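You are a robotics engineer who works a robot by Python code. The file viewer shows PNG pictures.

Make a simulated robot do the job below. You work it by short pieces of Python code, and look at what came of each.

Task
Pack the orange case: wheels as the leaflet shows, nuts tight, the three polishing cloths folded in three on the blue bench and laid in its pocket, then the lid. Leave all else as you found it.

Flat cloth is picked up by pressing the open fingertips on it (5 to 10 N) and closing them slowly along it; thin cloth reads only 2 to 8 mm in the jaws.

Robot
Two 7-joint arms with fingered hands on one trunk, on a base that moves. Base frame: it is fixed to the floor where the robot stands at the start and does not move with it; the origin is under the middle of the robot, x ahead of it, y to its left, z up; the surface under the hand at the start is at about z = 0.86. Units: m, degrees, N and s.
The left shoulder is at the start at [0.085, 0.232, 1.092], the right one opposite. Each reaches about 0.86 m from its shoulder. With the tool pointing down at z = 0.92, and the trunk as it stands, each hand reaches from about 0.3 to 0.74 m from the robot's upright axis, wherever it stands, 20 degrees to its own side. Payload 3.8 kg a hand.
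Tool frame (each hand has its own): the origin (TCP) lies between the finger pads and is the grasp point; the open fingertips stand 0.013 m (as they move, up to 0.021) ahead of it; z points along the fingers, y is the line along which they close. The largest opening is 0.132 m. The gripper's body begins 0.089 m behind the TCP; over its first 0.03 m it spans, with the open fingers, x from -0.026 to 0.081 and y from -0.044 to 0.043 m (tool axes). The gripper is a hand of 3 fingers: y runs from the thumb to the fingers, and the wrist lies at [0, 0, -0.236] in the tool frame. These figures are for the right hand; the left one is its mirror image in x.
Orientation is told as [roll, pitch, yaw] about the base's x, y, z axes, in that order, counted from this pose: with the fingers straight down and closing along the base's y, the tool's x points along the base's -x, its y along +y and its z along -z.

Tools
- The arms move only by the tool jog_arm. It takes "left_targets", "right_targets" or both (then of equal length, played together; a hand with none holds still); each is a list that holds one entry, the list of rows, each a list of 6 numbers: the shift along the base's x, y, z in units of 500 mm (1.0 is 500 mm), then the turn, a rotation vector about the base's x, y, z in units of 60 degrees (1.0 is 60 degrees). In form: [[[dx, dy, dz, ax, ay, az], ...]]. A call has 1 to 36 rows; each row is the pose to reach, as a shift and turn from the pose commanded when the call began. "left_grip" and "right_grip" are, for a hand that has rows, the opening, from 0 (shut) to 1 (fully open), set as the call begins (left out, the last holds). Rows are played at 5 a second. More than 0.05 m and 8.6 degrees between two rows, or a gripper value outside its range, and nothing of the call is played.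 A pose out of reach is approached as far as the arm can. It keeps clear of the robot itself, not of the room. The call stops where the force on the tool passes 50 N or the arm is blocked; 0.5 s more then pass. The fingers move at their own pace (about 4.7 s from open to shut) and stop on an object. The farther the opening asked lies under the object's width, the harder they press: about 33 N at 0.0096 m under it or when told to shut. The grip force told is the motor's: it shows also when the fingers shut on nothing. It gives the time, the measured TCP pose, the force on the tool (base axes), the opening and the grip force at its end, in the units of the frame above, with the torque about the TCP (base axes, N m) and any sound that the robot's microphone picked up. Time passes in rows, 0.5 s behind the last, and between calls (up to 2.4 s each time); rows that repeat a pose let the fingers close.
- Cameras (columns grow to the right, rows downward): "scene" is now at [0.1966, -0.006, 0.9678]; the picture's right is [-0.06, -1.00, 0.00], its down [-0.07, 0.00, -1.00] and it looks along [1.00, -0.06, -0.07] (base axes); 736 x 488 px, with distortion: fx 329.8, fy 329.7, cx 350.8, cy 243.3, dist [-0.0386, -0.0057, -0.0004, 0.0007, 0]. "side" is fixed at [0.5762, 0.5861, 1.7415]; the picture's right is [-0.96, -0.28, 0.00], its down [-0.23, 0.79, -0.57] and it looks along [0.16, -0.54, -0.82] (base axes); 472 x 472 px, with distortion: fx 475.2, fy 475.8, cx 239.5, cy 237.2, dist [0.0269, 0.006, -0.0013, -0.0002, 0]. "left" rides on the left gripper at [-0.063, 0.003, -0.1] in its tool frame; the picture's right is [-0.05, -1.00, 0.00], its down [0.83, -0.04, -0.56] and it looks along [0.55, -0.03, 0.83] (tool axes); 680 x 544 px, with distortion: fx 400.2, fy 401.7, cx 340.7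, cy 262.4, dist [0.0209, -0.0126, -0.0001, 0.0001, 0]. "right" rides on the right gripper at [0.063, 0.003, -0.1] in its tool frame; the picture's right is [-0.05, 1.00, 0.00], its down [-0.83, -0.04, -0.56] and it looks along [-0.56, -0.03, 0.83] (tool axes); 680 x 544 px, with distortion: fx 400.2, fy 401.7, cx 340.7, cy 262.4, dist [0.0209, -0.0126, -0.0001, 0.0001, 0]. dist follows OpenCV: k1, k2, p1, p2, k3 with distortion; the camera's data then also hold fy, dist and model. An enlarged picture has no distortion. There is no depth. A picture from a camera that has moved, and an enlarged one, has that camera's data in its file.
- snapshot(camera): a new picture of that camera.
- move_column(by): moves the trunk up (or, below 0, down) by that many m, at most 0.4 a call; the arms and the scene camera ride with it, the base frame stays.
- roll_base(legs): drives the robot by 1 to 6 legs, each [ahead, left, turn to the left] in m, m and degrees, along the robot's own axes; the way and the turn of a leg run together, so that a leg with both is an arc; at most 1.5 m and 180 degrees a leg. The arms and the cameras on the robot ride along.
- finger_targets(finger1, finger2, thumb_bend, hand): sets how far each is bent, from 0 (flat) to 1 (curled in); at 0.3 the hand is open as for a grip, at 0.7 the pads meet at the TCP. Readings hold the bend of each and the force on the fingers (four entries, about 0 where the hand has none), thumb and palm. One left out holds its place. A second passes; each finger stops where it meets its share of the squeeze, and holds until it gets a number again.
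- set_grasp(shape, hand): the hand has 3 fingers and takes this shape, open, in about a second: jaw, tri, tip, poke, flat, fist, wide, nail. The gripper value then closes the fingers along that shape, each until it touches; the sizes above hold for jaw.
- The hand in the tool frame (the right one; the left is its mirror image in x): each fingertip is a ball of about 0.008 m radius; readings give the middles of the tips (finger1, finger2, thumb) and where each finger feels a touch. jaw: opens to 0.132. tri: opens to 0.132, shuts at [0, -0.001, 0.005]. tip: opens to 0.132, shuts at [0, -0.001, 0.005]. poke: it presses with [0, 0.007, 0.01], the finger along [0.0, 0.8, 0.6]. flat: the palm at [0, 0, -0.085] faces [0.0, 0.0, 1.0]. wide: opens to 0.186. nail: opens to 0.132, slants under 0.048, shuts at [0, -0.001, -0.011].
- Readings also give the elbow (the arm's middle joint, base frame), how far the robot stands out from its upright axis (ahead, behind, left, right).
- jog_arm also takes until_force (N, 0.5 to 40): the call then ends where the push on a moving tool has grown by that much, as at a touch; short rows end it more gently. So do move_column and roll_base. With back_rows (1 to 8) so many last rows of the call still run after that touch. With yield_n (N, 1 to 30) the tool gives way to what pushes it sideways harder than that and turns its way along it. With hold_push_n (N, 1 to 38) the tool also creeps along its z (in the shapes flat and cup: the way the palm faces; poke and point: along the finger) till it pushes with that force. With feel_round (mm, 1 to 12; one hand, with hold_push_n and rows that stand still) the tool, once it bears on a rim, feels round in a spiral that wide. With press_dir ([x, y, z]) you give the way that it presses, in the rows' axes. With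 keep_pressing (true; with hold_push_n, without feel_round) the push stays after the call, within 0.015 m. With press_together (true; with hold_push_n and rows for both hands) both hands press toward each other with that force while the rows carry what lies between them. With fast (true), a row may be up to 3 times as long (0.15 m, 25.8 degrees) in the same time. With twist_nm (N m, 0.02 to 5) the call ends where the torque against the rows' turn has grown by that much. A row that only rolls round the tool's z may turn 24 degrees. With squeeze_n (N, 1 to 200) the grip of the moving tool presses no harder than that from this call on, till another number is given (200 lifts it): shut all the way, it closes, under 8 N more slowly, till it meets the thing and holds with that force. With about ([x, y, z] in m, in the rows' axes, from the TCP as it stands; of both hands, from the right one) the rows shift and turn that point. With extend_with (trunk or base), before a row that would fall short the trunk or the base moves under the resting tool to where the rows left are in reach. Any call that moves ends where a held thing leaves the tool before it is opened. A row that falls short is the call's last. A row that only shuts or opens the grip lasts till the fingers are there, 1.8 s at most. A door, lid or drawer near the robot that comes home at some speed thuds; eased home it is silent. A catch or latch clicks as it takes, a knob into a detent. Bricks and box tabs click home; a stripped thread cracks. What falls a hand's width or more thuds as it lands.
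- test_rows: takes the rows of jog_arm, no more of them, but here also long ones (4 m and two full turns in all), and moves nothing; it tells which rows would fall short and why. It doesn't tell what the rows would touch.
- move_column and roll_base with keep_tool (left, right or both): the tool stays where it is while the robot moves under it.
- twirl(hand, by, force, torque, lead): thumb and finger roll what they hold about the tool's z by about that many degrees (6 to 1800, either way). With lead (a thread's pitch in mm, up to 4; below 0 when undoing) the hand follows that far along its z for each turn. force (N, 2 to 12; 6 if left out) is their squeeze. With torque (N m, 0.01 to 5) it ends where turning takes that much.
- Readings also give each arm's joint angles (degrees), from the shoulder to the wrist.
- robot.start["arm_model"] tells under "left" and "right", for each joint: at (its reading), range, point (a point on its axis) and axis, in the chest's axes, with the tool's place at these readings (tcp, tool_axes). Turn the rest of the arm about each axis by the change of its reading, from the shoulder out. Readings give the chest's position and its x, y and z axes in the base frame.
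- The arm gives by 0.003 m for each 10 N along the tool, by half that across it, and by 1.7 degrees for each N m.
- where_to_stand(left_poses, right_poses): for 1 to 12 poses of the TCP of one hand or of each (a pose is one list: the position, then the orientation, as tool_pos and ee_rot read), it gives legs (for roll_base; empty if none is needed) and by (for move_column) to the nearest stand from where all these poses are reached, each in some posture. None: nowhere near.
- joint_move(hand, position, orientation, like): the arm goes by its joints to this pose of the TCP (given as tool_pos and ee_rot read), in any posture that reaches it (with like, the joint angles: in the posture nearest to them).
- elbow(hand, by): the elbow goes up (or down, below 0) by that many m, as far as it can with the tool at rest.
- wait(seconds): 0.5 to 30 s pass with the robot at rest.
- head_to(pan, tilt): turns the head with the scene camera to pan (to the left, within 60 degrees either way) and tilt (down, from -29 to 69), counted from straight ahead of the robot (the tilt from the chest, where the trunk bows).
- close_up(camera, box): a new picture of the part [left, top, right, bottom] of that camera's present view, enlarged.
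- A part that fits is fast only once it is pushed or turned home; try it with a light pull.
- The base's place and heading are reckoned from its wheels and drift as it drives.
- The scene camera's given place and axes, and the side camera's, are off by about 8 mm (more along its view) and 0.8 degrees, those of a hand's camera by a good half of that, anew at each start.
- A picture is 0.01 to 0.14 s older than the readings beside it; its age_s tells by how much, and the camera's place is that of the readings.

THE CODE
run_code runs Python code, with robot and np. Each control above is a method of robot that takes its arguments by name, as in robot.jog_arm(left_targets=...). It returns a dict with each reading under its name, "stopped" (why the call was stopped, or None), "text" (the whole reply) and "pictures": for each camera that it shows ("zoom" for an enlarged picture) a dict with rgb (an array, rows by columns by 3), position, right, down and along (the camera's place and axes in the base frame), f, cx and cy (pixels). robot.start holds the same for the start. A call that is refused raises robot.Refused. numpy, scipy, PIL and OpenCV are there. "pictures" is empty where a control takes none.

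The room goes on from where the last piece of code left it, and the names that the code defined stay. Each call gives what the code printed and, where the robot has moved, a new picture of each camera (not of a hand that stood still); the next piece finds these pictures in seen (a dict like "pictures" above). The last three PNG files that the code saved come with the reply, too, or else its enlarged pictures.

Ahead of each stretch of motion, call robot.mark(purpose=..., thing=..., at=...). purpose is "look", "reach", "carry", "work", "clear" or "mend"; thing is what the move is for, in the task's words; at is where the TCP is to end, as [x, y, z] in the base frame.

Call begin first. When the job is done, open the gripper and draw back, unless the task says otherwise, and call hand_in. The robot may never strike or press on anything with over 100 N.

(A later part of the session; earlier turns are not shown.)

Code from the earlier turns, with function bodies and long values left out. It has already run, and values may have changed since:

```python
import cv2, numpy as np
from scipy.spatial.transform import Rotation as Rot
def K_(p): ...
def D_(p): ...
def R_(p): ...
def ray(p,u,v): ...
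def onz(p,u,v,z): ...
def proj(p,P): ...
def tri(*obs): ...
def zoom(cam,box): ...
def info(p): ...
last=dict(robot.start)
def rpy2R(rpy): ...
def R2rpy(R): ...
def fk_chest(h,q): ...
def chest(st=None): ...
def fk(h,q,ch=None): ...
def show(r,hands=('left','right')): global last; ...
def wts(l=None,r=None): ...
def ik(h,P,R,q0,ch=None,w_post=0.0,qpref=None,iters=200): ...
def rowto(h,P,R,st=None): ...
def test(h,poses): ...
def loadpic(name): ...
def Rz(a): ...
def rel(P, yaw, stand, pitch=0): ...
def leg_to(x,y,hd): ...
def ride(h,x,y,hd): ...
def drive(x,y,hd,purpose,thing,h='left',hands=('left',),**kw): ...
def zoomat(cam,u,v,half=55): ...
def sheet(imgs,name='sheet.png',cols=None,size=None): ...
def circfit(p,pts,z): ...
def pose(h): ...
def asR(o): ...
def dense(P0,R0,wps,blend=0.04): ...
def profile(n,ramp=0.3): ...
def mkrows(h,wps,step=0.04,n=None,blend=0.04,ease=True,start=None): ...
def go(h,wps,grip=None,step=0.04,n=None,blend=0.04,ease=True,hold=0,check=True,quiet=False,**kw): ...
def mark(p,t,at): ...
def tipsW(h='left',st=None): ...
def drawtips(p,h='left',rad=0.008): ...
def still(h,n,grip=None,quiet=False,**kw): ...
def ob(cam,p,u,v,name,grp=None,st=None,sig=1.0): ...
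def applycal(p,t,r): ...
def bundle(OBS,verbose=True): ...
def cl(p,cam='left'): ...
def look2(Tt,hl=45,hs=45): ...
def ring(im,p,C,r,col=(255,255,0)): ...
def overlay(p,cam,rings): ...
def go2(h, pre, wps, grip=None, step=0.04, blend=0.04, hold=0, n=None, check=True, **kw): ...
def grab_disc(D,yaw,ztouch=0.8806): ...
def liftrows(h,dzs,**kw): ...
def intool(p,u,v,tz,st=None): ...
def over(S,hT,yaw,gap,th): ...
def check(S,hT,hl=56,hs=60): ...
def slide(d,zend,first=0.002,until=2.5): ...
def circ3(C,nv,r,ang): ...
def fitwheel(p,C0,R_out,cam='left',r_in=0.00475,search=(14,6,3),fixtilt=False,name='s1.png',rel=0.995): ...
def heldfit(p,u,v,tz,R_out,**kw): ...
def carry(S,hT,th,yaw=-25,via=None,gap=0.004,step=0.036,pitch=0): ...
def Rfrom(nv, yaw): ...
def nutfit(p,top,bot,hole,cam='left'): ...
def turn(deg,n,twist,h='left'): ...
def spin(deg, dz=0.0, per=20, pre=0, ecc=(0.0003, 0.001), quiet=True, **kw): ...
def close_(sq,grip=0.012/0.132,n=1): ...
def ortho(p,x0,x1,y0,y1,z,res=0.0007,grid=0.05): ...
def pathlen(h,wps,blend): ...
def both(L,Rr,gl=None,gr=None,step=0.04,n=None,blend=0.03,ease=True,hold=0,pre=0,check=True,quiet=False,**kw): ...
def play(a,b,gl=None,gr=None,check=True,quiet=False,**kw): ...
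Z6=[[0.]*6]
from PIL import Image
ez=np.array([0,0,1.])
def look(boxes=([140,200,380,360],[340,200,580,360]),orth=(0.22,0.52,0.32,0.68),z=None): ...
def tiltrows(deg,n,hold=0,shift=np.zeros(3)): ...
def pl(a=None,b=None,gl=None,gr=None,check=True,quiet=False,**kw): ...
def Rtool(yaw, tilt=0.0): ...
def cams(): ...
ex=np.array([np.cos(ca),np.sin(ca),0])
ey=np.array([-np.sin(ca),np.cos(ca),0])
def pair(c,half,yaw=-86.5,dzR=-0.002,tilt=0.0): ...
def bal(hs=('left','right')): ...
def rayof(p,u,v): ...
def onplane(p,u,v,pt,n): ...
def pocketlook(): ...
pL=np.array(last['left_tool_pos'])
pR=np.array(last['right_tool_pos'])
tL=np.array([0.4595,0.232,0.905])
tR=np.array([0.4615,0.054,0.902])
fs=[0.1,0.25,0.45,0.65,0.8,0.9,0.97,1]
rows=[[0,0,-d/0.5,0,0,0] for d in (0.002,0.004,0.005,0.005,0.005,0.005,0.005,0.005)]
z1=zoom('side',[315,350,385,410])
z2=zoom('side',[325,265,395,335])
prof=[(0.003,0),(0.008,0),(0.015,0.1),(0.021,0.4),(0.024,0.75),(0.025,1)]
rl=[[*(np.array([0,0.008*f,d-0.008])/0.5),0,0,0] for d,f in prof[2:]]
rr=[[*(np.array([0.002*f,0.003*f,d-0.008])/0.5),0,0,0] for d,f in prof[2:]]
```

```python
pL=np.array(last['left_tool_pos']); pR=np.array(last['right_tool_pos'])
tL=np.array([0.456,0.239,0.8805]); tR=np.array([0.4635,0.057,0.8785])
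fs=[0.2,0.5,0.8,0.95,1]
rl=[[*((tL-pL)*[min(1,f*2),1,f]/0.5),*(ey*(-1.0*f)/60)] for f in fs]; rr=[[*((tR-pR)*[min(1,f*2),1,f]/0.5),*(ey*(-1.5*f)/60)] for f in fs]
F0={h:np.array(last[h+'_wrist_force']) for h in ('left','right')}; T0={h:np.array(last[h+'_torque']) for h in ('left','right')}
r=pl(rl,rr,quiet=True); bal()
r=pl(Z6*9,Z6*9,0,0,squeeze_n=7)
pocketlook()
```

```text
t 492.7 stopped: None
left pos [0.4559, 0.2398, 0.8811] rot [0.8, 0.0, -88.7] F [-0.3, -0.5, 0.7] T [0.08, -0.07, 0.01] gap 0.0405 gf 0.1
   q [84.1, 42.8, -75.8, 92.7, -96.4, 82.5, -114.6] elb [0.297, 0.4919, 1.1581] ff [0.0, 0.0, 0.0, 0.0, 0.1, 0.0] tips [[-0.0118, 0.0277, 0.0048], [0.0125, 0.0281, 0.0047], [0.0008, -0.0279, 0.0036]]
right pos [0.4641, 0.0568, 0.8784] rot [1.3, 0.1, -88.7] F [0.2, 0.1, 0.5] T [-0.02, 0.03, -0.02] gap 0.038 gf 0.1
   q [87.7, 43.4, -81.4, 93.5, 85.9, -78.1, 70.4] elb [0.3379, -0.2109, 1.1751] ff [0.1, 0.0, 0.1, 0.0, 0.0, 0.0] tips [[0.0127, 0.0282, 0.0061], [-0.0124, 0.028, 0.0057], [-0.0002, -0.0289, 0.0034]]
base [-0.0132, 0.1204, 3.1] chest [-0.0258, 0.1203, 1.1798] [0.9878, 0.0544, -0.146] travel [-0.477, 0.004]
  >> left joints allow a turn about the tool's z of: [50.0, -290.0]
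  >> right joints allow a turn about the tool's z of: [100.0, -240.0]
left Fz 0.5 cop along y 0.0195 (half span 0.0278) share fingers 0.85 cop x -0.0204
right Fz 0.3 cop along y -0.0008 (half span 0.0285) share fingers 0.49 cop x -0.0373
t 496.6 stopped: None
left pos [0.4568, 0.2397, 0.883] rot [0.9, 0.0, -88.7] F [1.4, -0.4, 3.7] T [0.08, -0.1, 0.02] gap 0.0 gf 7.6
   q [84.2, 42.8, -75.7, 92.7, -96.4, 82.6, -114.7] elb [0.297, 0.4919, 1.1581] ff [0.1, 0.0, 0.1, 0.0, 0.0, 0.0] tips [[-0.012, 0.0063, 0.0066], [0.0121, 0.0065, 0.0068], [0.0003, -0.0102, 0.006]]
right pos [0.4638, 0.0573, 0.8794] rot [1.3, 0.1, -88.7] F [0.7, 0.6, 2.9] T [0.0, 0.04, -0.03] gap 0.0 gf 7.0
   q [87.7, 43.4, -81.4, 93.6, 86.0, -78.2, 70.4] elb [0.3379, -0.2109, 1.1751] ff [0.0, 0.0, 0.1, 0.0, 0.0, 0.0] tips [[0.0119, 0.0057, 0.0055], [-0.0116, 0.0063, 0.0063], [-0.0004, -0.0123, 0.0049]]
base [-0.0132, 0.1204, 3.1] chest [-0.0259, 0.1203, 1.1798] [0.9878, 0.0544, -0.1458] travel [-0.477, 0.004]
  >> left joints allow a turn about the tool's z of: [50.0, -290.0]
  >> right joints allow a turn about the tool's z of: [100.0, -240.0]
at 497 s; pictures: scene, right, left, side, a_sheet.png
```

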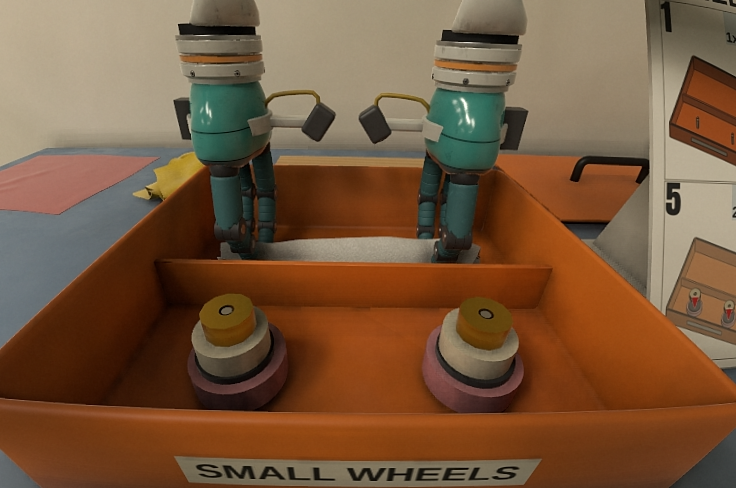

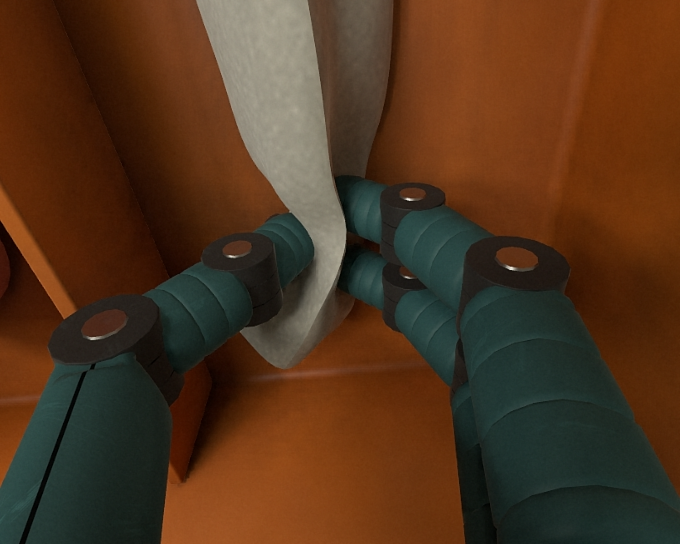

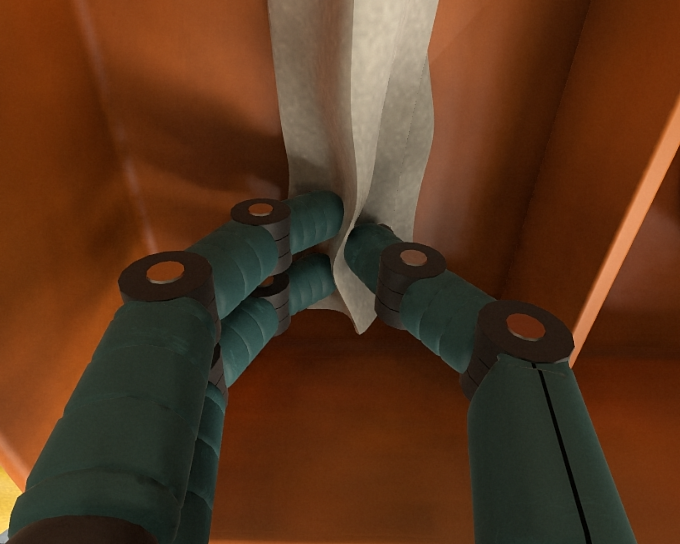

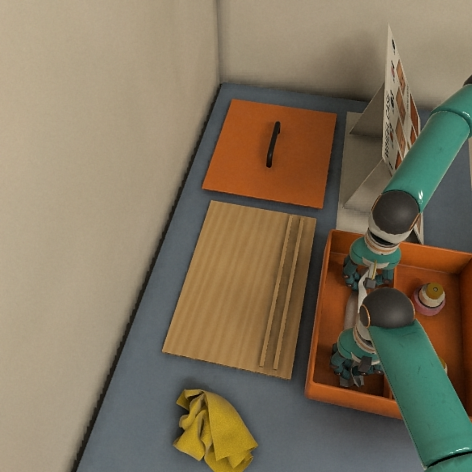

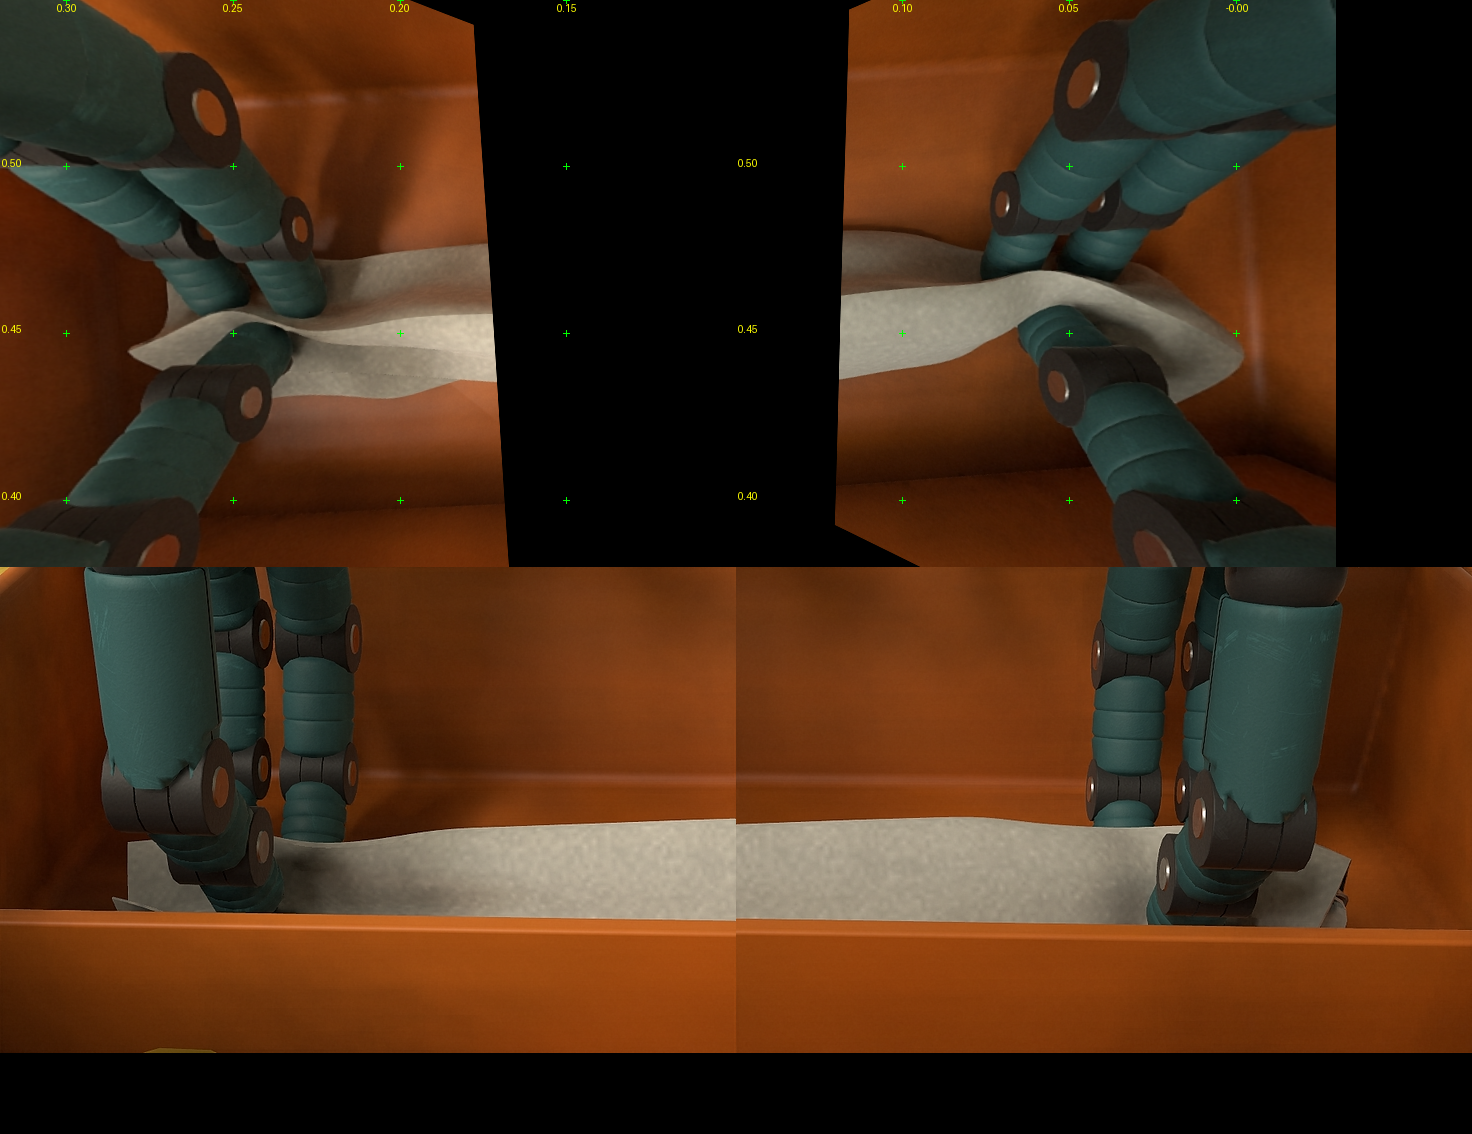

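```python
offs=[0.003,0.01,0.022,0.04,0.06,0.08,0.1,0.115,0.123,0.126]
rows=[[*((ez*d+ex*0.004*min(1,d/0.04))/0.5),0,0,0] for d in offs]
mark('mend','beige polishing cloth: lift it out of the pocket',np.array(last['left_tool_pos'])+[0,0,0.126])
r=pl(rows,rows,0,0,squeeze_n=9)
z1=zoom('scene',[170,70,530,308]); z3=zoom('side',[325,330,395,400])
sheet([z['rgb'] for z in (z1,z3)],'a_sheet.png',cols=2)
```

```text
t 499.0 stopped: None
left pos [0.4598, 0.2395, 1.0076] rot [0.8, 0.1, -88.7] F [-0.2, -0.6, 0.5] T [0.04, -0.05, 0.02] gap 0.0 gf 9.0
   q [94.4, 46.2, -69.3, 92.7, -86.0, 93.3, -115.3] elb [0.2971, 0.4913, 1.223] ff [0.0, 0.0, 0.0, 0.0, 0.0, 0.0] tips [[-0.0121, 0.0047, 0.0065], [0.0121, 0.0053, 0.0055], [-0.0009, -0.0096, 0.0052]]
right pos [0.4681, 0.0572, 1.0042] rot [1.8, 0.0, -88.8] F [0.3, 0.7, 0.3] T [-0.07, 0.06, -0.03] gap 0.0 gf 9.6
   q [97.9, 47.4, -75.0, 94.2, 96.1, -88.7, 69.3] elb [0.3342, -0.2138, 1.2398] ff [0.1, 0.0, 0.1, 0.0, 0.0, 0.1] tips [[0.0121, 0.0057, 0.0062], [-0.0116, 0.0065, 0.0062], [-0.0004, -0.0123, 0.0049]]
base [-0.0132, 0.1204, 3.1] chest [-0.0263, 0.1202, 1.1802] [0.9882, 0.0544, -0.1434] travel [-0.477, 0.004]
  >> left joints allow a turn about the tool's z of: [50.0, -290.0]
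  >> right joints allow a turn about the tool's z of: [100.0, -240.0]
at 499 s; pictures: scene, right, left, side, a_sheet.png
```

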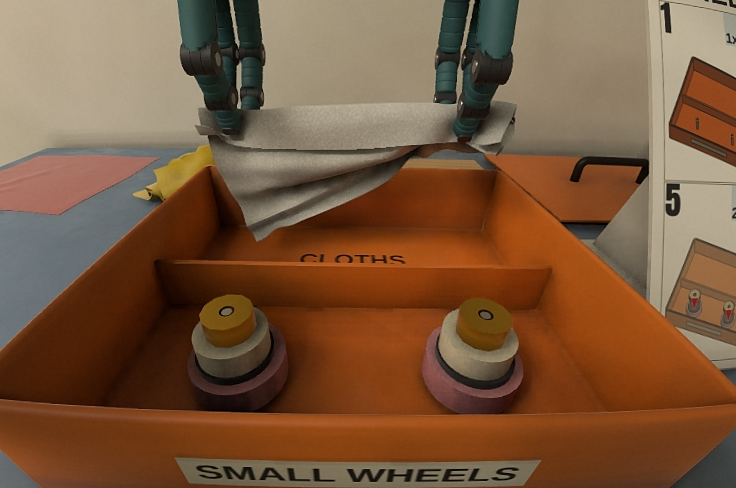

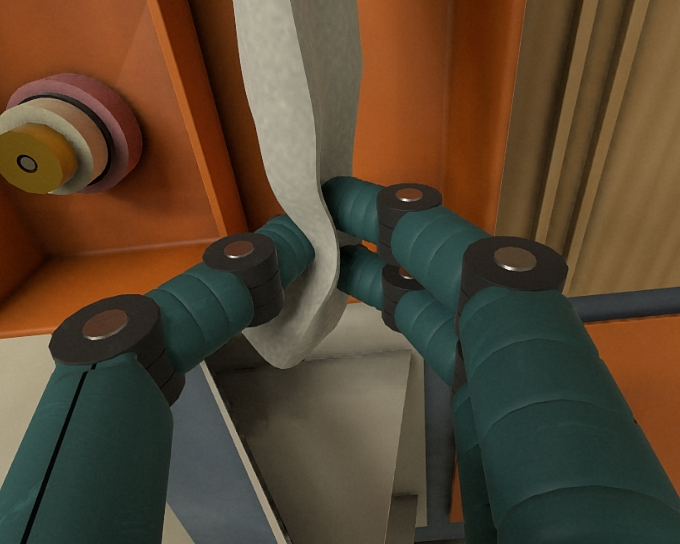

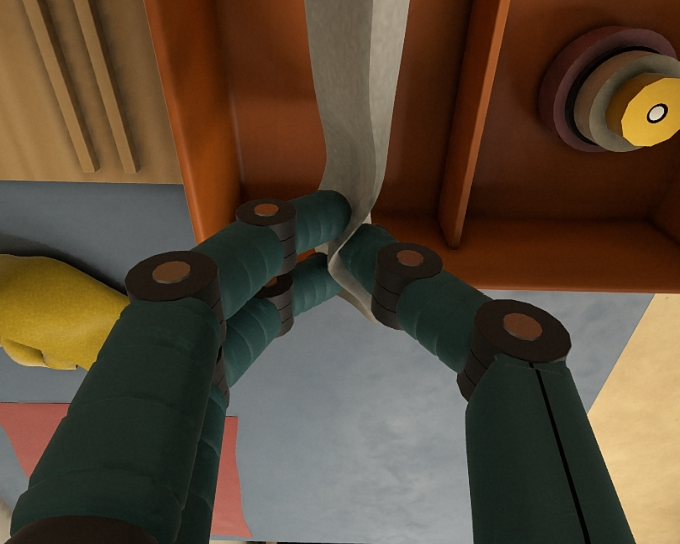

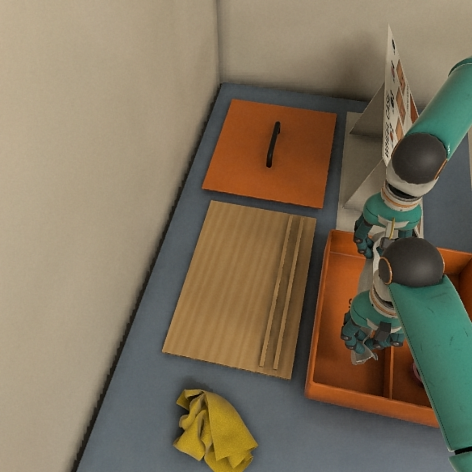

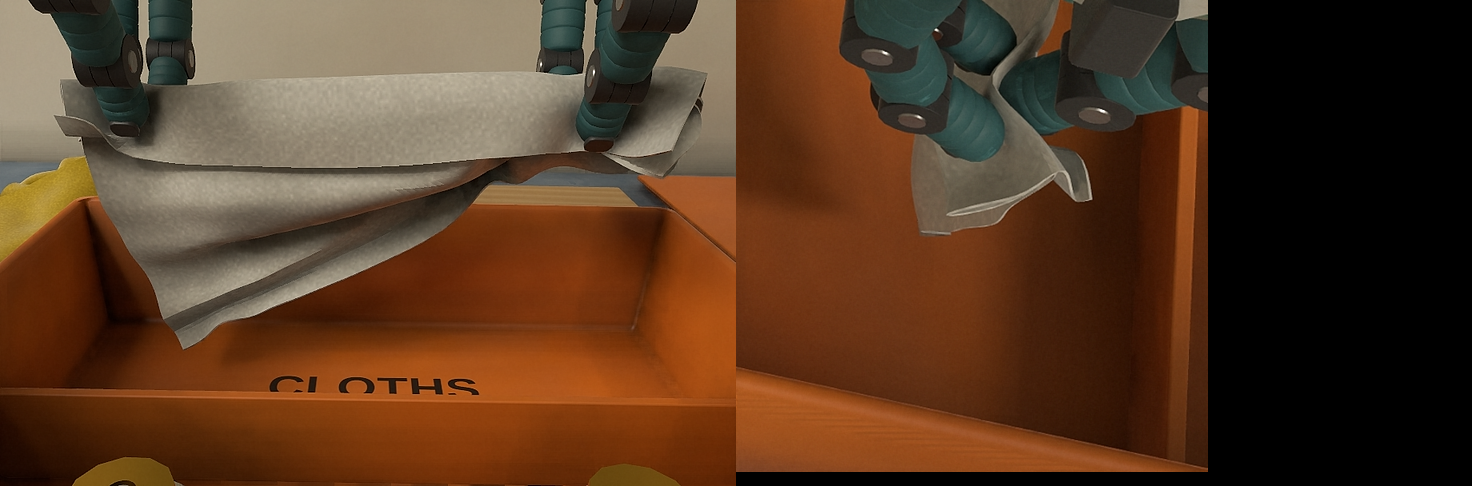

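```python
def base(): return np.array(last['robot x, y, heading'],float)
def virt(P,R,b):
    # pose as it would be relative to base b -> same relative pose at the present base
    b0=base(); Ra=Rot.from_euler('z',b0[2]-b[2],degrees=True).as_matrix()
    return Ra@(np.array(P)-[b[0],b[1],0])+[b0[0],b0[1],0], Ra@R
def row_of(h,P,R):
    P0=np.array(last[h+'_tool_pos']); R0=rpy2R(last[h+'_ee_rot'])
    return [*map(float,(P-P0)/0.5),*map(float,np.degrees(Rot.from_matrix(R@R0.T).as_rotvec())/60)]
def vtest(ws,b):
    rl=[row_of('left',*virt(a[0],a[1],b)) for a,_ in ws]; rr=[row_of('right',*virt(c[0],c[1],b)) for _,c in ws]
    return robot.test_rows(left_targets=[rl],right_targets=[rr])['text']
for bx in (-0.24,-0.28):
  for th in (45,60,75):
    ws=[pair([0.29,0.50,0.885],0.095),pair([0.2,0.50,0.92],0.095,tilt=-th/2),pair([0.18,0.50,0.862],0.095,tilt=-th),pair([0.2,0.50,0.95],0.095,tilt=-th/2),pair([0.28,0.50,1.12],0.095)]
    print(bx,th,vtest(ws,(bx,0.47,3.5))[:330].replace('\n',' | '))
```

```text
-0.24 45 every row is in reach | left fingertips at the last pose, as now bent (base frame): [[0.508, 0.23, 1.112], [0.506, 0.254, 1.113], [0.493, 0.241, 1.114]] | right fingertips at the last pose, as now bent (base frame): [[0.516, 0.064, 1.112], [0.519, 0.04, 1.112], [0.5, 0.051, 1.113]]
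-0.24 60 every row is in reach | left fingertips at the last pose, as now bent (base frame): [[0.508, 0.23, 1.112], [0.506, 0.254, 1.113], [0.493, 0.241, 1.114]] | right fingertips at the last pose, as now bent (base frame): [[0.516, 0.064, 1.112], [0.519, 0.04, 1.112], [0.5, 0.051, 1.113]]
-0.24 75 every row is in reach | left fingertips at the last pose, as now bent (base frame): [[0.508, 0.23, 1.112], [0.506, 0.254, 1.113], [0.493, 0.241, 1.114]] | right fingertips at the last pose, as now bent (base frame): [[0.516, 0.064, 1.112], [0.519, 0.04, 1.112], [0.5, 0.051, 1.113]]
-0.28 45 every row is in reach | left fingertips at the last pose, as now bent (base frame): [[0.548, 0.23, 1.112], [0.546, 0.254, 1.113], [0.533, 0.241, 1.114]] | right fingertips at the last pose, as now bent (base frame): [[0.556, 0.063, 1.112], [0.559, 0.04, 1.112], [0.54, 0.05, 1.113]]
-0.28 60 every row is in reach | left fingertips at the last pose, as now bent (base frame): [[0.548, 0.23, 1.112], [0.546, 0.254, 1.113], [0.533, 0.241, 1.114]] | right fingertips at the last pose, as now bent (base frame): [[0.556, 0.063, 1.112], [0.559, 0.04, 1.112], [0.54, 0.05, 1.113]]
-0.28 75 every row is in reach | left fingertips at the last pose, as now bent (base frame): [[0.548, 0.23, 1.112], [0.546, 0.254, 1.113], [0.533, 0.241, 1.114]] | right fingertips at the last pose, as now bent (base frame): [[0.556, 0.063, 1.112], [0.559, 0.04, 1.112], [0.54, 0.05, 1.113]]
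at 499 s; pictures: scene, side
```

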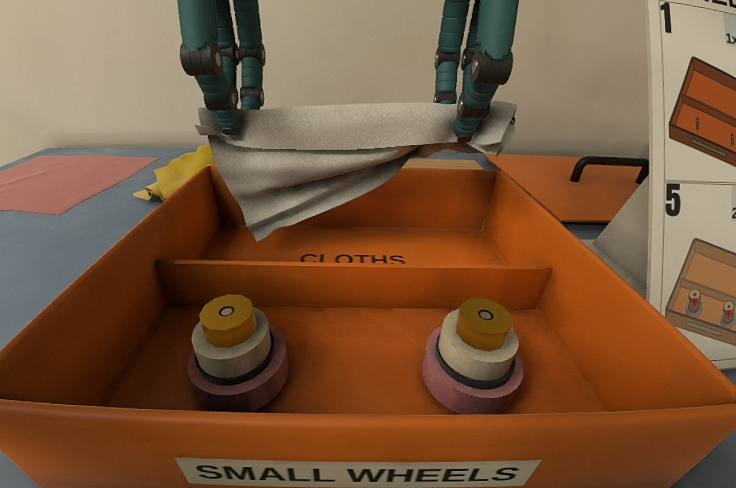

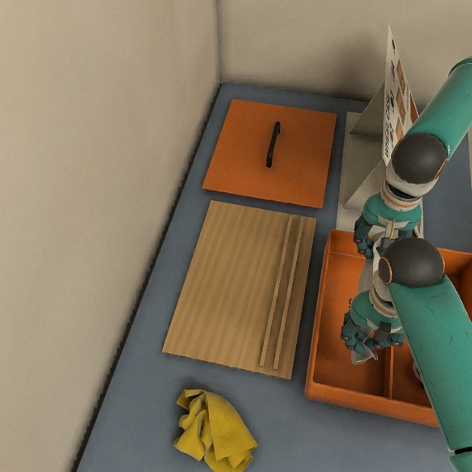

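```python
mark('mend','beige polishing cloth: back to the bench to fold it afresh',[0.22,0.6,1.08])
offs=[0.008,0.024,0.044,0.062,0.072,0.075]
rows=[[*((ez*d)/0.5),0,0,0] for d in offs]
r=pl(rows,rows,quiet=True)
r=robot.roll_base(legs=[list(map(float,leg_to(-0.25,0.485,3.5)))]); show(r,['left','right'])
```

```text
t 500.8 stopped: None
left pos [0.4605, 0.2397, 1.0823] rot [0.9, 0.1, -88.6] F [-0.3, -0.8, 0.4] T [0.02, -0.06, 0.03] gap 0.0 gf 9.2
   q [101.0, 46.7, -65.8, 89.0, -80.6, 100.1, -116.5] elb [0.2949, 0.484, 1.26] ff [0.1, 0.0, 0.1, 0.1, 0.1, 0.1] tips [[-0.0121, 0.0047, 0.0065], [0.0121, 0.0053, 0.0055], [-0.0009, -0.0096, 0.0052]]
right pos [0.4678, 0.0567, 1.0793] rot [1.4, -0.1, -88.3] F [0.2, 0.7, 0.4] T [-0.04, 0.04, -0.03] gap 0.0 gf 9.2
   q [104.6, 48.3, -72.0, 90.4, 102.4, -95.4, 67.0] elb [0.328, -0.2081, 1.2781] ff [0.1, 0.0, 0.0, 0.0, 0.1, 0.0] tips [[0.0121, 0.0057, 0.0062], [-0.0116, 0.0065, 0.0062], [-0.0004, -0.0123, 0.0049]]
base [-0.0132, 0.1204, 3.1] chest [-0.0263, 0.1203, 1.1802] [0.9882, 0.0544, -0.1434] travel [-0.477, 0.004]
  >> left joints allow a turn about the tool's z of: [50.0, -290.0]
  >> right joints allow a turn about the tool's z of: [110.0, -240.0]
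t 504.6 stopped: None
left pos [0.2251, 0.6006, 1.0821] rot [0.9, 0.1, -87.9] F [-0.4, -0.8, 0.4] T [0.05, -0.08, 0.03] gap 0.0 gf 9.4
   q [100.9, 46.7, -65.8, 89.0, -80.6, 100.1, -116.5] elb [0.058, 0.8418, 1.2599] ff [0.0, 0.0, 0.0, 0.0, 0.0, 0.0] tips [[-0.0121, 0.0047, 0.0065], [0.0121, 0.0053, 0.0055], [-0.0009, -0.0096, 0.0052]]
right pos [0.2353, 0.4181, 1.0792] rot [1.5, -0.2, -87.6] F [0.4, 0.8, 0.3] T [-0.05, 0.08, -0.04] gap 0.0 gf 8.8
   q [104.6, 48.3, -72.1, 90.4, 102.4, -95.4, 67.0] elb [0.1, 0.151, 1.278] ff [0.1, 0.0, 0.0, 0.0, 0.1, 0.1] tips [[0.0121, 0.0057, 0.0062], [-0.0116, 0.0065, 0.0062], [-0.0004, -0.0123, 0.0049]]
base [-0.2438, 0.4787, 4.1] chest [-0.2598, 0.4753, 1.1802] [0.9874, 0.0673, -0.1429] travel [-0.477, 0.004]
at 505 s; pictures: scene, right, left, side
```

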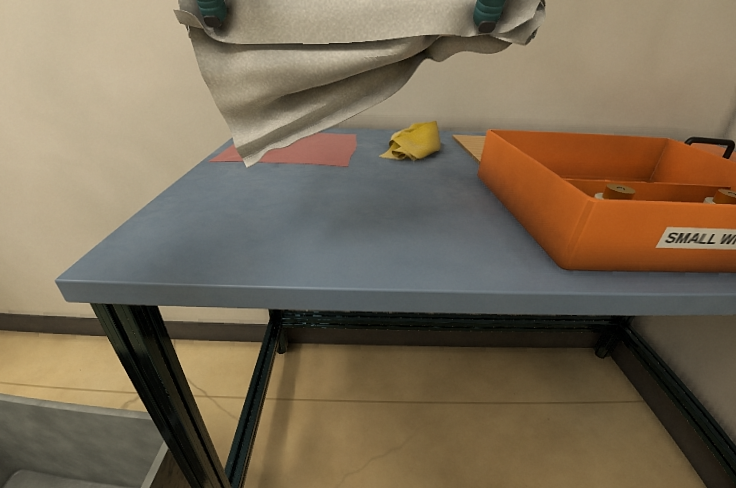

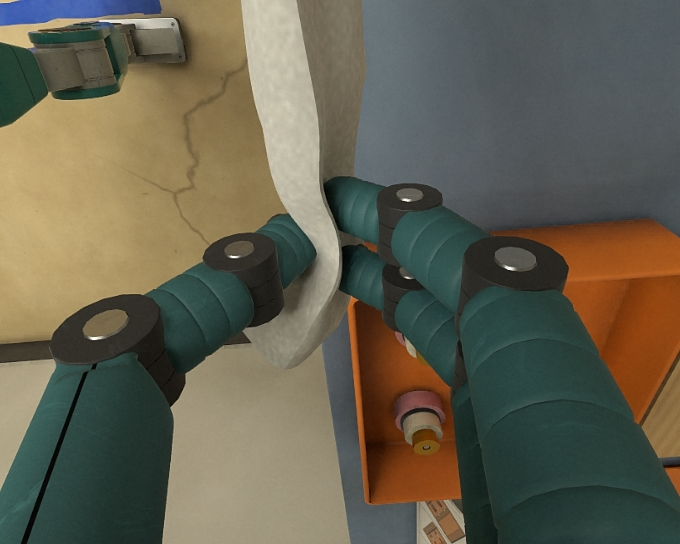

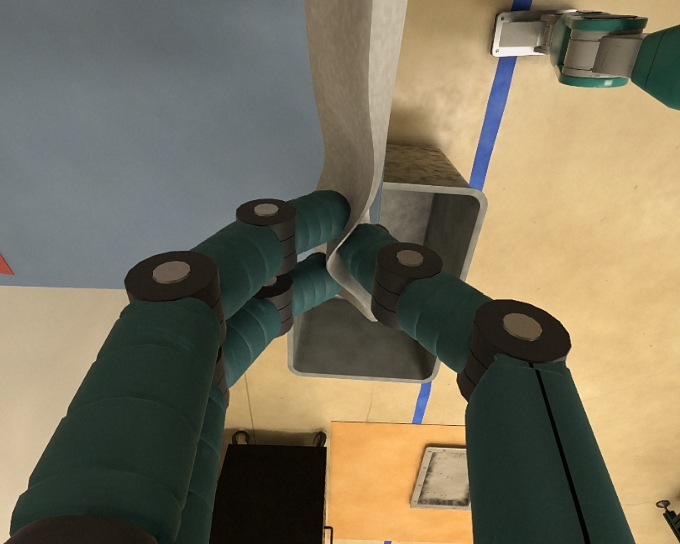

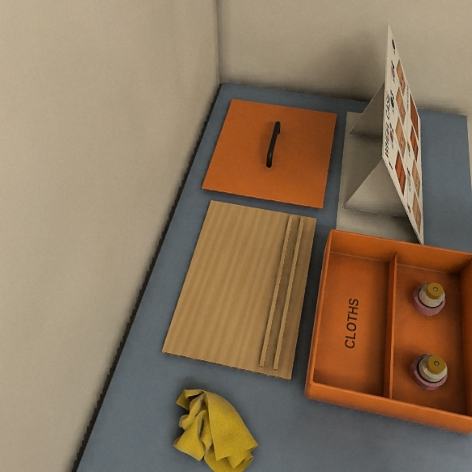

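```python
S,Lc,Rc=cams()
z1=cl(zoom('scene',[400,0,560,106]),'scene'); z2=cl(zoom('scene',[200,255,320,335]),'scene'); z3=cl(zoom('scene',[40,250,160,330]),'scene'); z4=cl(zoom('scene',[160,0,320,106]),'scene')
sheet([z4['rgb'],z1['rgb'],z3['rgb'],z2['rgb']],'a_sheet.png',cols=2)
for u,v in [(56,281),(200,284),(350,288),(500,291),(650,293)]: print(np.round(onz(S,u,v,0.857),4))
print('R cam edge',[np.round(onz(Rc,u,v,0.857),4) for u,v in [(324,350),(340,470),(349,540)]])
print('L cam edge',[np.round(onz(Lc,u,v,0.857),4) for u,v in [(383,186),(380,220)]])
```

```text
[0.1774 0.7906 0.857 ]
[0.1874 0.6456 0.857 ]
[0.1944 0.5016 0.857 ]
[0.2016 0.3583 0.857 ]
[0.2092 0.2062 0.857 ]
R cam edge [array([0.2234, 0.1437, 0.857 ]), array([ 0.2392, -0.1056,  0.857 ]), array([ 0.2531, -0.3346,  0.857 ])]
L cam edge [array([0.1841, 0.6667, 0.857 ]), array([0.1823, 0.7   , 0.857 ])]
at 505 s; pictures: a_sheet.png
```

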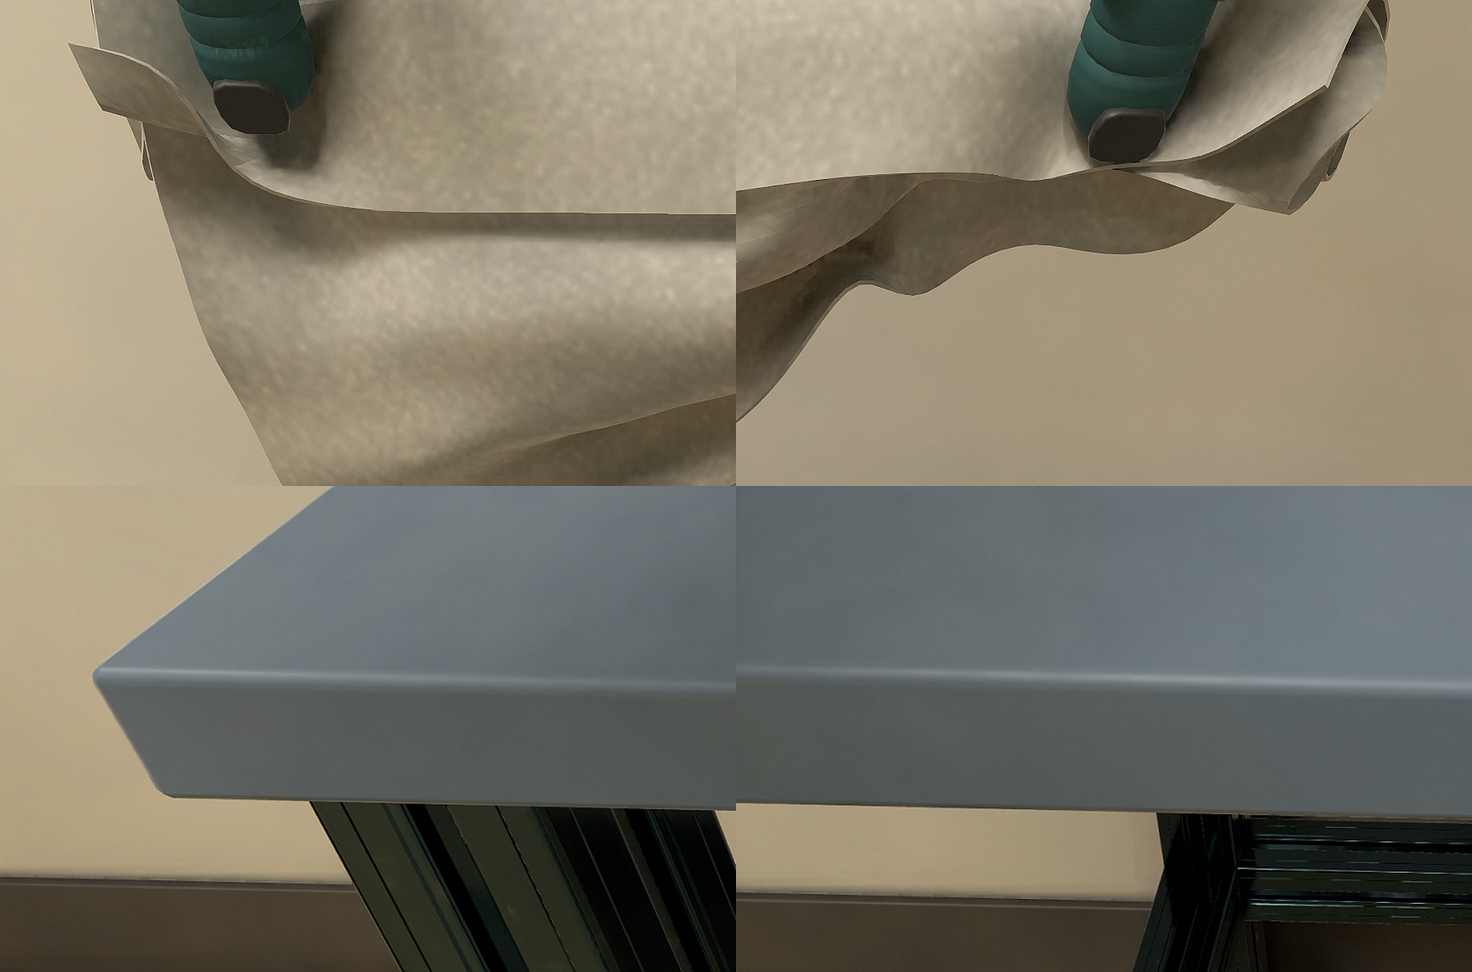

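```python
yw=-86.4
w=[pair([0.215,0.508,1.0],0.0915,yw,-0.003),pair([0.225,0.508,0.968],0.0915,yw,-0.003),pair([0.26,0.51,0.93],0.0915,yw,-0.003),pair([0.295,0.512,0.897],0.0915,yw,-0.004),pair([0.305,0.513,0.889],0.0915,yw,-0.005)]
L=[a for a,b in w]; Rr=[b for a,b in w]
mark('mend','beige polishing cloth: set it on the bench for a new grip',L[-1][0])
r=both(L,Rr,step=0.022,blend=0.02)
z1=zoom('scene',[230,190,370,283]); z2=zoom('scene',[350,190,490,283])
sheet([z['rgb'] for z in (z1,z2)],'a_sheet.png',cols=2)
```

```text
t 508.8 stopped: None
left pos [0.3006, 0.6037, 0.8893] rot [0.1, 0.1, -86.6] F [-0.3, -0.9, 0.6] T [0.05, -0.07, 0.02] gap 0.0 gf 9.1
   q [87.0, 33.8, -74.5, 67.5, -93.8, 84.1, -129.5] elb [0.0767, 0.8, 1.1591] ff [0.0, 0.0, 0.1, 0.0, 0.0, 0.0] tips [[-0.0121, 0.0047, 0.0065], [0.0121, 0.0053, 0.0055], [-0.0009, -0.0096, 0.0052]]
right pos [0.3111, 0.4208, 0.8837] rot [0.1, -0.2, -86.4] F [0.0, 0.8, 0.3] T [-0.06, 0.0, -0.03] gap 0.0 gf 8.9
   q [89.0, 34.6, -79.5, 68.0, 89.6, -80.7, 51.7] elb [0.1189, 0.1969, 1.1679] ff [0.0, 0.0, 0.0, 0.1, 0.0, 0.1] tips [[0.0121, 0.0057, 0.0062], [-0.0116, 0.0065, 0.0062], [-0.0004, -0.0123, 0.0049]]
base [-0.2436, 0.4784, 4.1] chest [-0.2593, 0.4743, 1.1803] [0.9875, 0.0673, -0.1424] travel [-0.477, 0.004]
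  >> left joints allow a turn about the tool's z of: [40.0, -300.0]
  >> right joints allow a turn about the tool's z of: [120.0, -220.0]
at 509 s; pictures: scene, right, left, side, a_sheet.png
```

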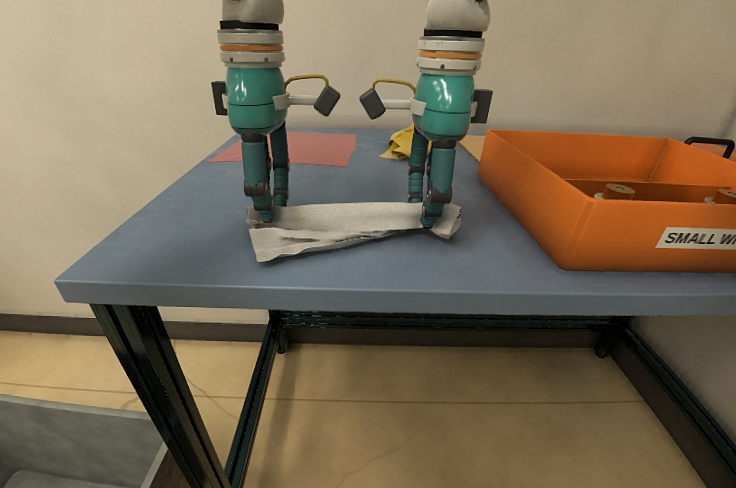

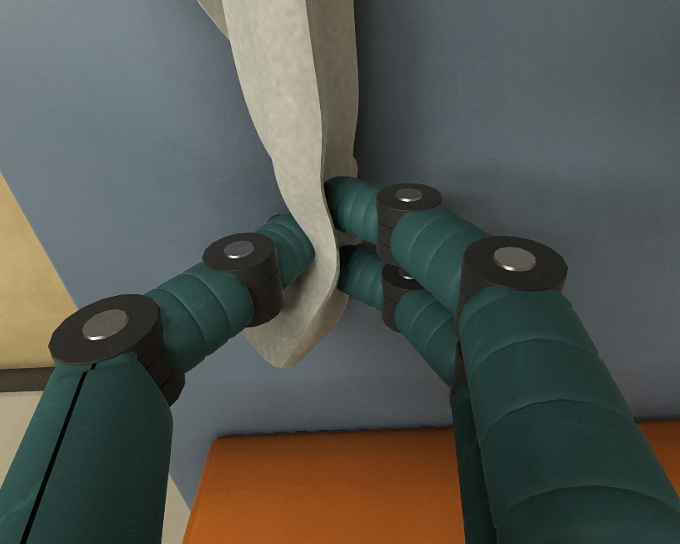

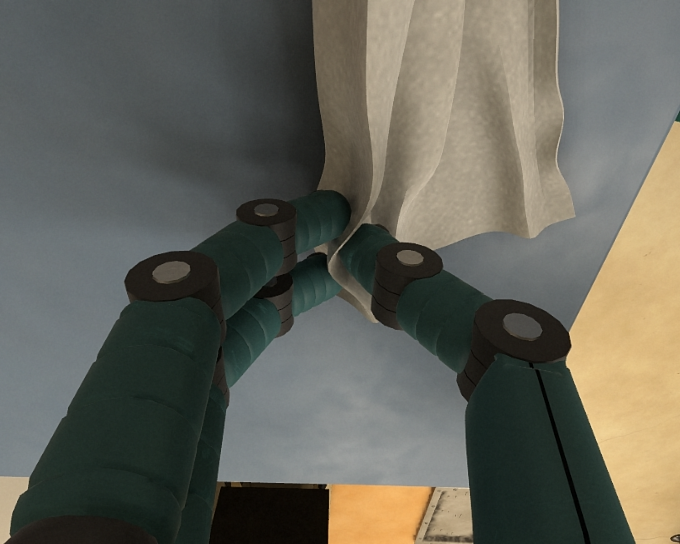

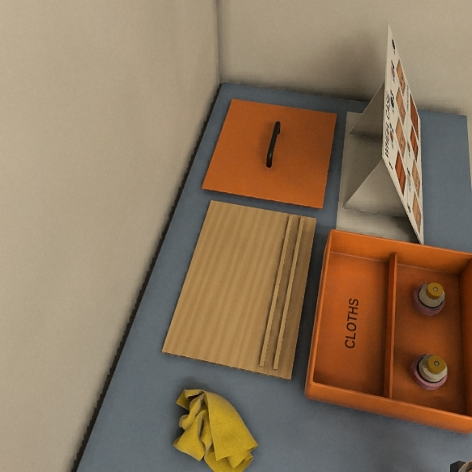

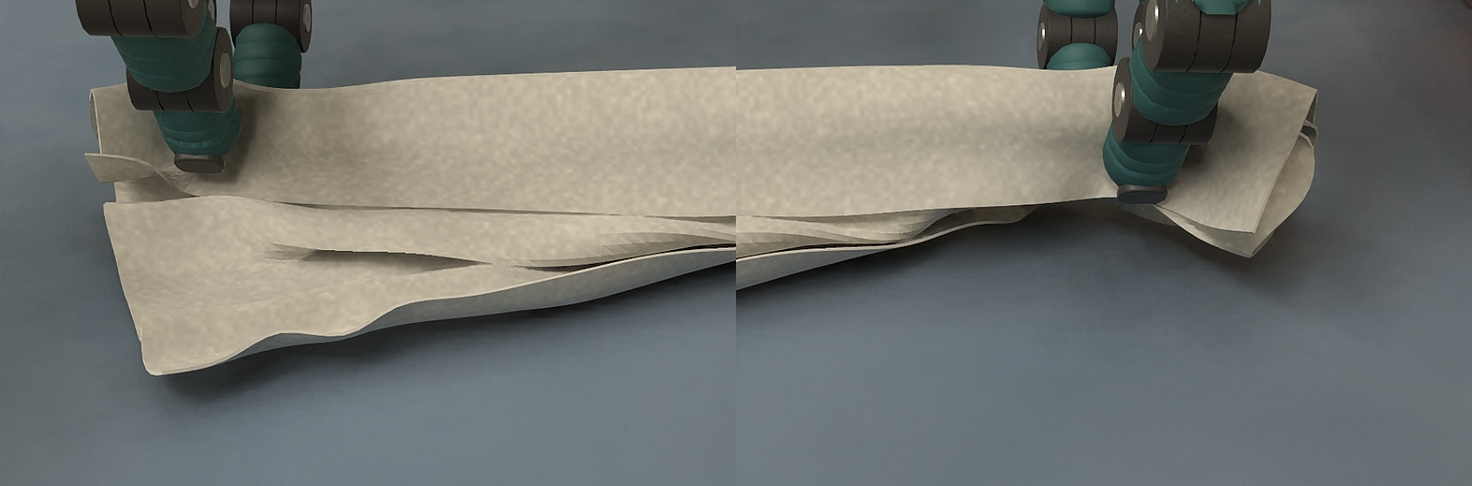

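```python
mark('mend','beige polishing cloth: a shallower grip with the right hand',np.array(last['right_tool_pos'])+[0,0,0.004])
r=pl(None,Z6*4,None,0.026/0.132)
z1=zoom('scene',[390,185,490,251]); z2=zoom('right',[200,170,440,400])
sheet([z['rgb'] for z in (z1,z2)],'a_sheet.png',cols=2)
```

```text
t 510.4 stopped: None
right pos [0.3112, 0.4206, 0.8839] rot [0.2, -0.2, -86.4] F [0.0, 0.2, 0.4] T [-0.06, 0.0, -0.03] gap 0.028 gf 0.1
   q [89.0, 34.6, -79.5, 68.1, 89.6, -80.7, 51.8] elb [0.119, 0.197, 1.1691] ff [0.0, 0.0, 0.0, 0.1, 0.1, 0.0] tips [[0.0115, 0.0213, 0.0042], [-0.0122, 0.0214, 0.0046], [0.0, -0.022, 0.0037]]
base [-0.2436, 0.4784, 4.1] chest [-0.2592, 0.4743, 1.1803] [0.9875, 0.0673, -0.1425] travel [-0.477, 0.004]
  >> right joints allow a turn about the tool's z of: [120.0, -220.0]
at 510 s; pictures: scene, right, side, a_sheet.png
```

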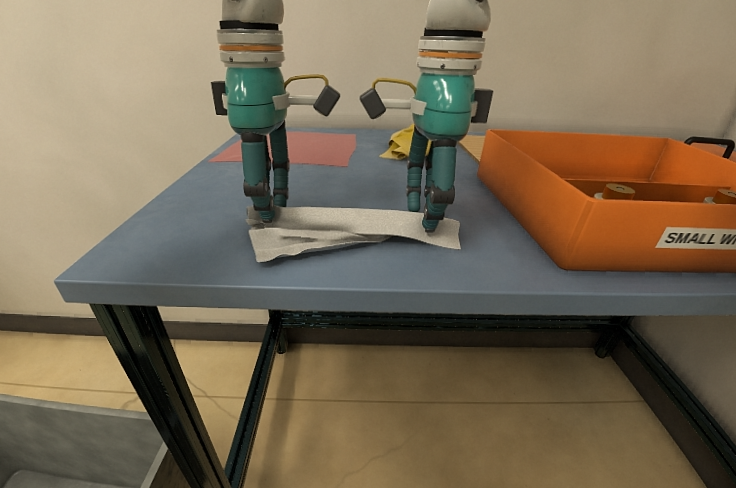

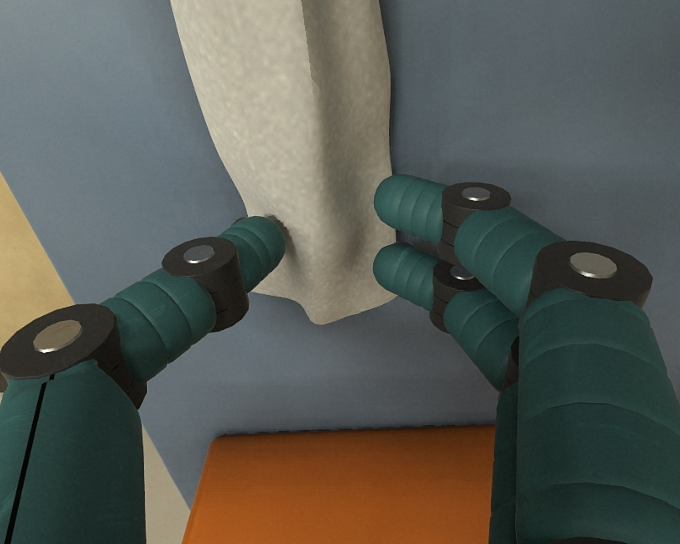

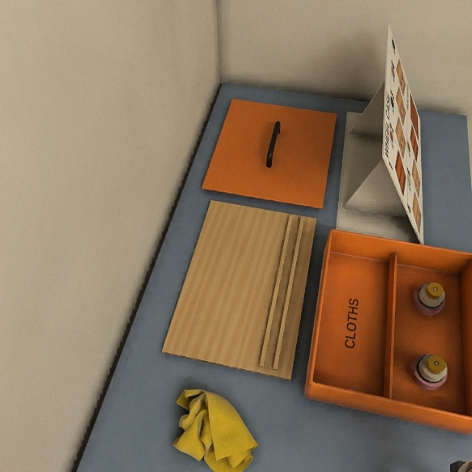

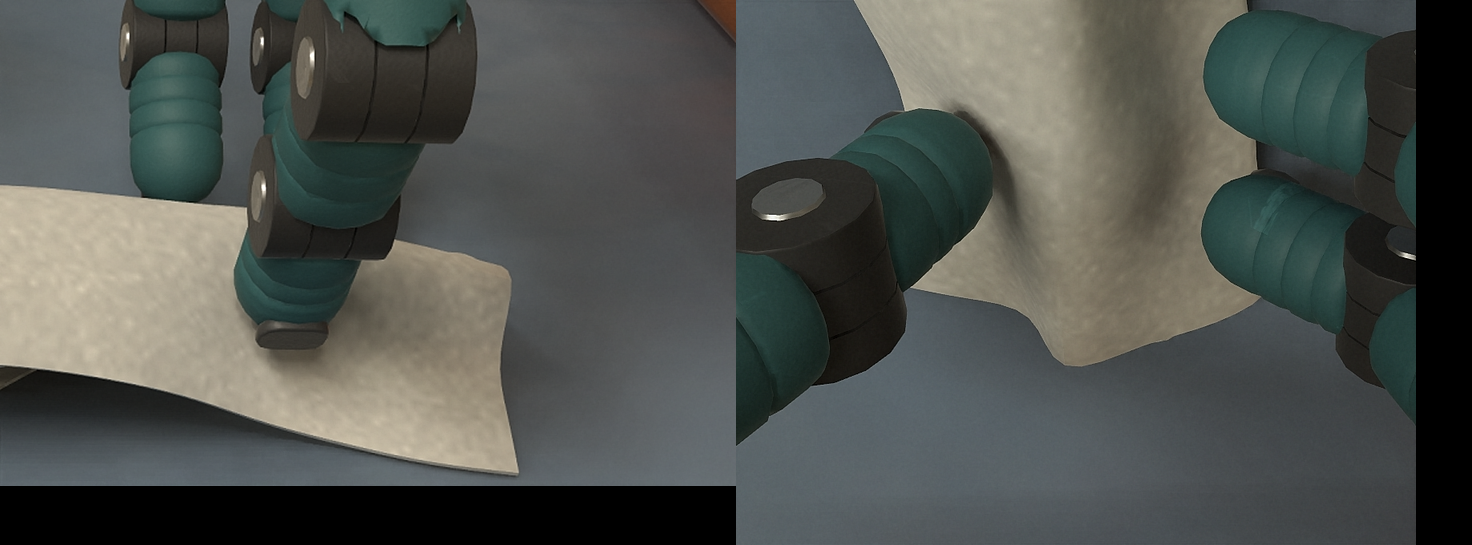

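```python
r=pl(None,Z6*6,None,0,squeeze_n=7)
offs=[(0,0.004),(-0.002,0.012),(-0.008,0.028),(-0.018,0.05),(-0.03,0.072),(-0.04,0.09),(-0.046,0.1)]
rows=[[*((ez*d+ex*a)/0.5),0,0,0] for a,d in offs]
r=pl(rows,rows,0,0,squeeze_n=9)
z1=zoom('scene',[200,90,500,290])
sheet([z1['rgb']],'a_sheet.png',cols=1)
```

```text
t 513.6 stopped: None
right pos [0.3112, 0.4207, 0.884] rot [0.2, -0.2, -86.4] F [0.1, 0.5, 0.6] T [-0.04, 0.01, -0.03] gap 0.0 gf 7.2
   q [89.0, 34.6, -79.5, 68.1, 89.6, -80.7, 51.8] elb [0.119, 0.197, 1.1691] ff [0.0, 0.2, 0.1, 0.0, 0.1, 0.1] tips [[0.0117, 0.0033, 0.0061], [-0.0119, 0.0031, 0.0066], [-0.0005, -0.0073, 0.0047]]
base [-0.2436, 0.4784, 4.1] chest [-0.2592, 0.4743, 1.1803] [0.9875, 0.0673, -0.1425] travel [-0.477, 0.004]
  >> right joints allow a turn about the tool's z of: [120.0, -220.0]
t 515.5 stopped: None
left pos [0.2538, 0.6008, 0.989] rot [-0.1, 0.2, -86.6] F [0.0, -0.4, 0.3] T [0.05, 0.0, 0.02] gap 0.0 gf 8.7
   q [93.2, 42.5, -70.0, 84.0, -87.7, 92.8, -119.5] elb [0.0681, 0.8338, 1.211] ff [0.0, 0.1, 0.0, 0.0, 0.1, 0.0] tips [[-0.0121, 0.0047, 0.0065], [0.0121, 0.0053, 0.0055], [-0.0009, -0.0096, 0.0052]]
right pos [0.2657, 0.4178, 0.9831] rot [0.1, -0.2, -86.5] F [0.3, 0.2, 0.3] T [-0.03, 0.05, -0.02] gap 0.0 gf 9.0
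   q [96.2, 43.7, -76.0, 84.6, 95.5, -88.4, 61.3] elb [0.1119, 0.1621, 1.226] ff [0.0, 0.0, 0.1, 0.1, 0.0, 0.0] tips [[0.0117, 0.0033, 0.0061], [-0.0119, 0.0031, 0.0066], [-0.0005, -0.0073, 0.0047]]
base [-0.2436, 0.4784, 4.1] chest [-0.2593, 0.4743, 1.1803] [0.9875, 0.0673, -0.1426] travel [-0.477, 0.004]
  >> left joints allow a turn about the tool's z of: [50.0, -290.0]
  >> right joints allow a turn about the tool's z of: [110.0, -230.0]
at 516 s; pictures: scene, right, left, side, a_sheet.png
```

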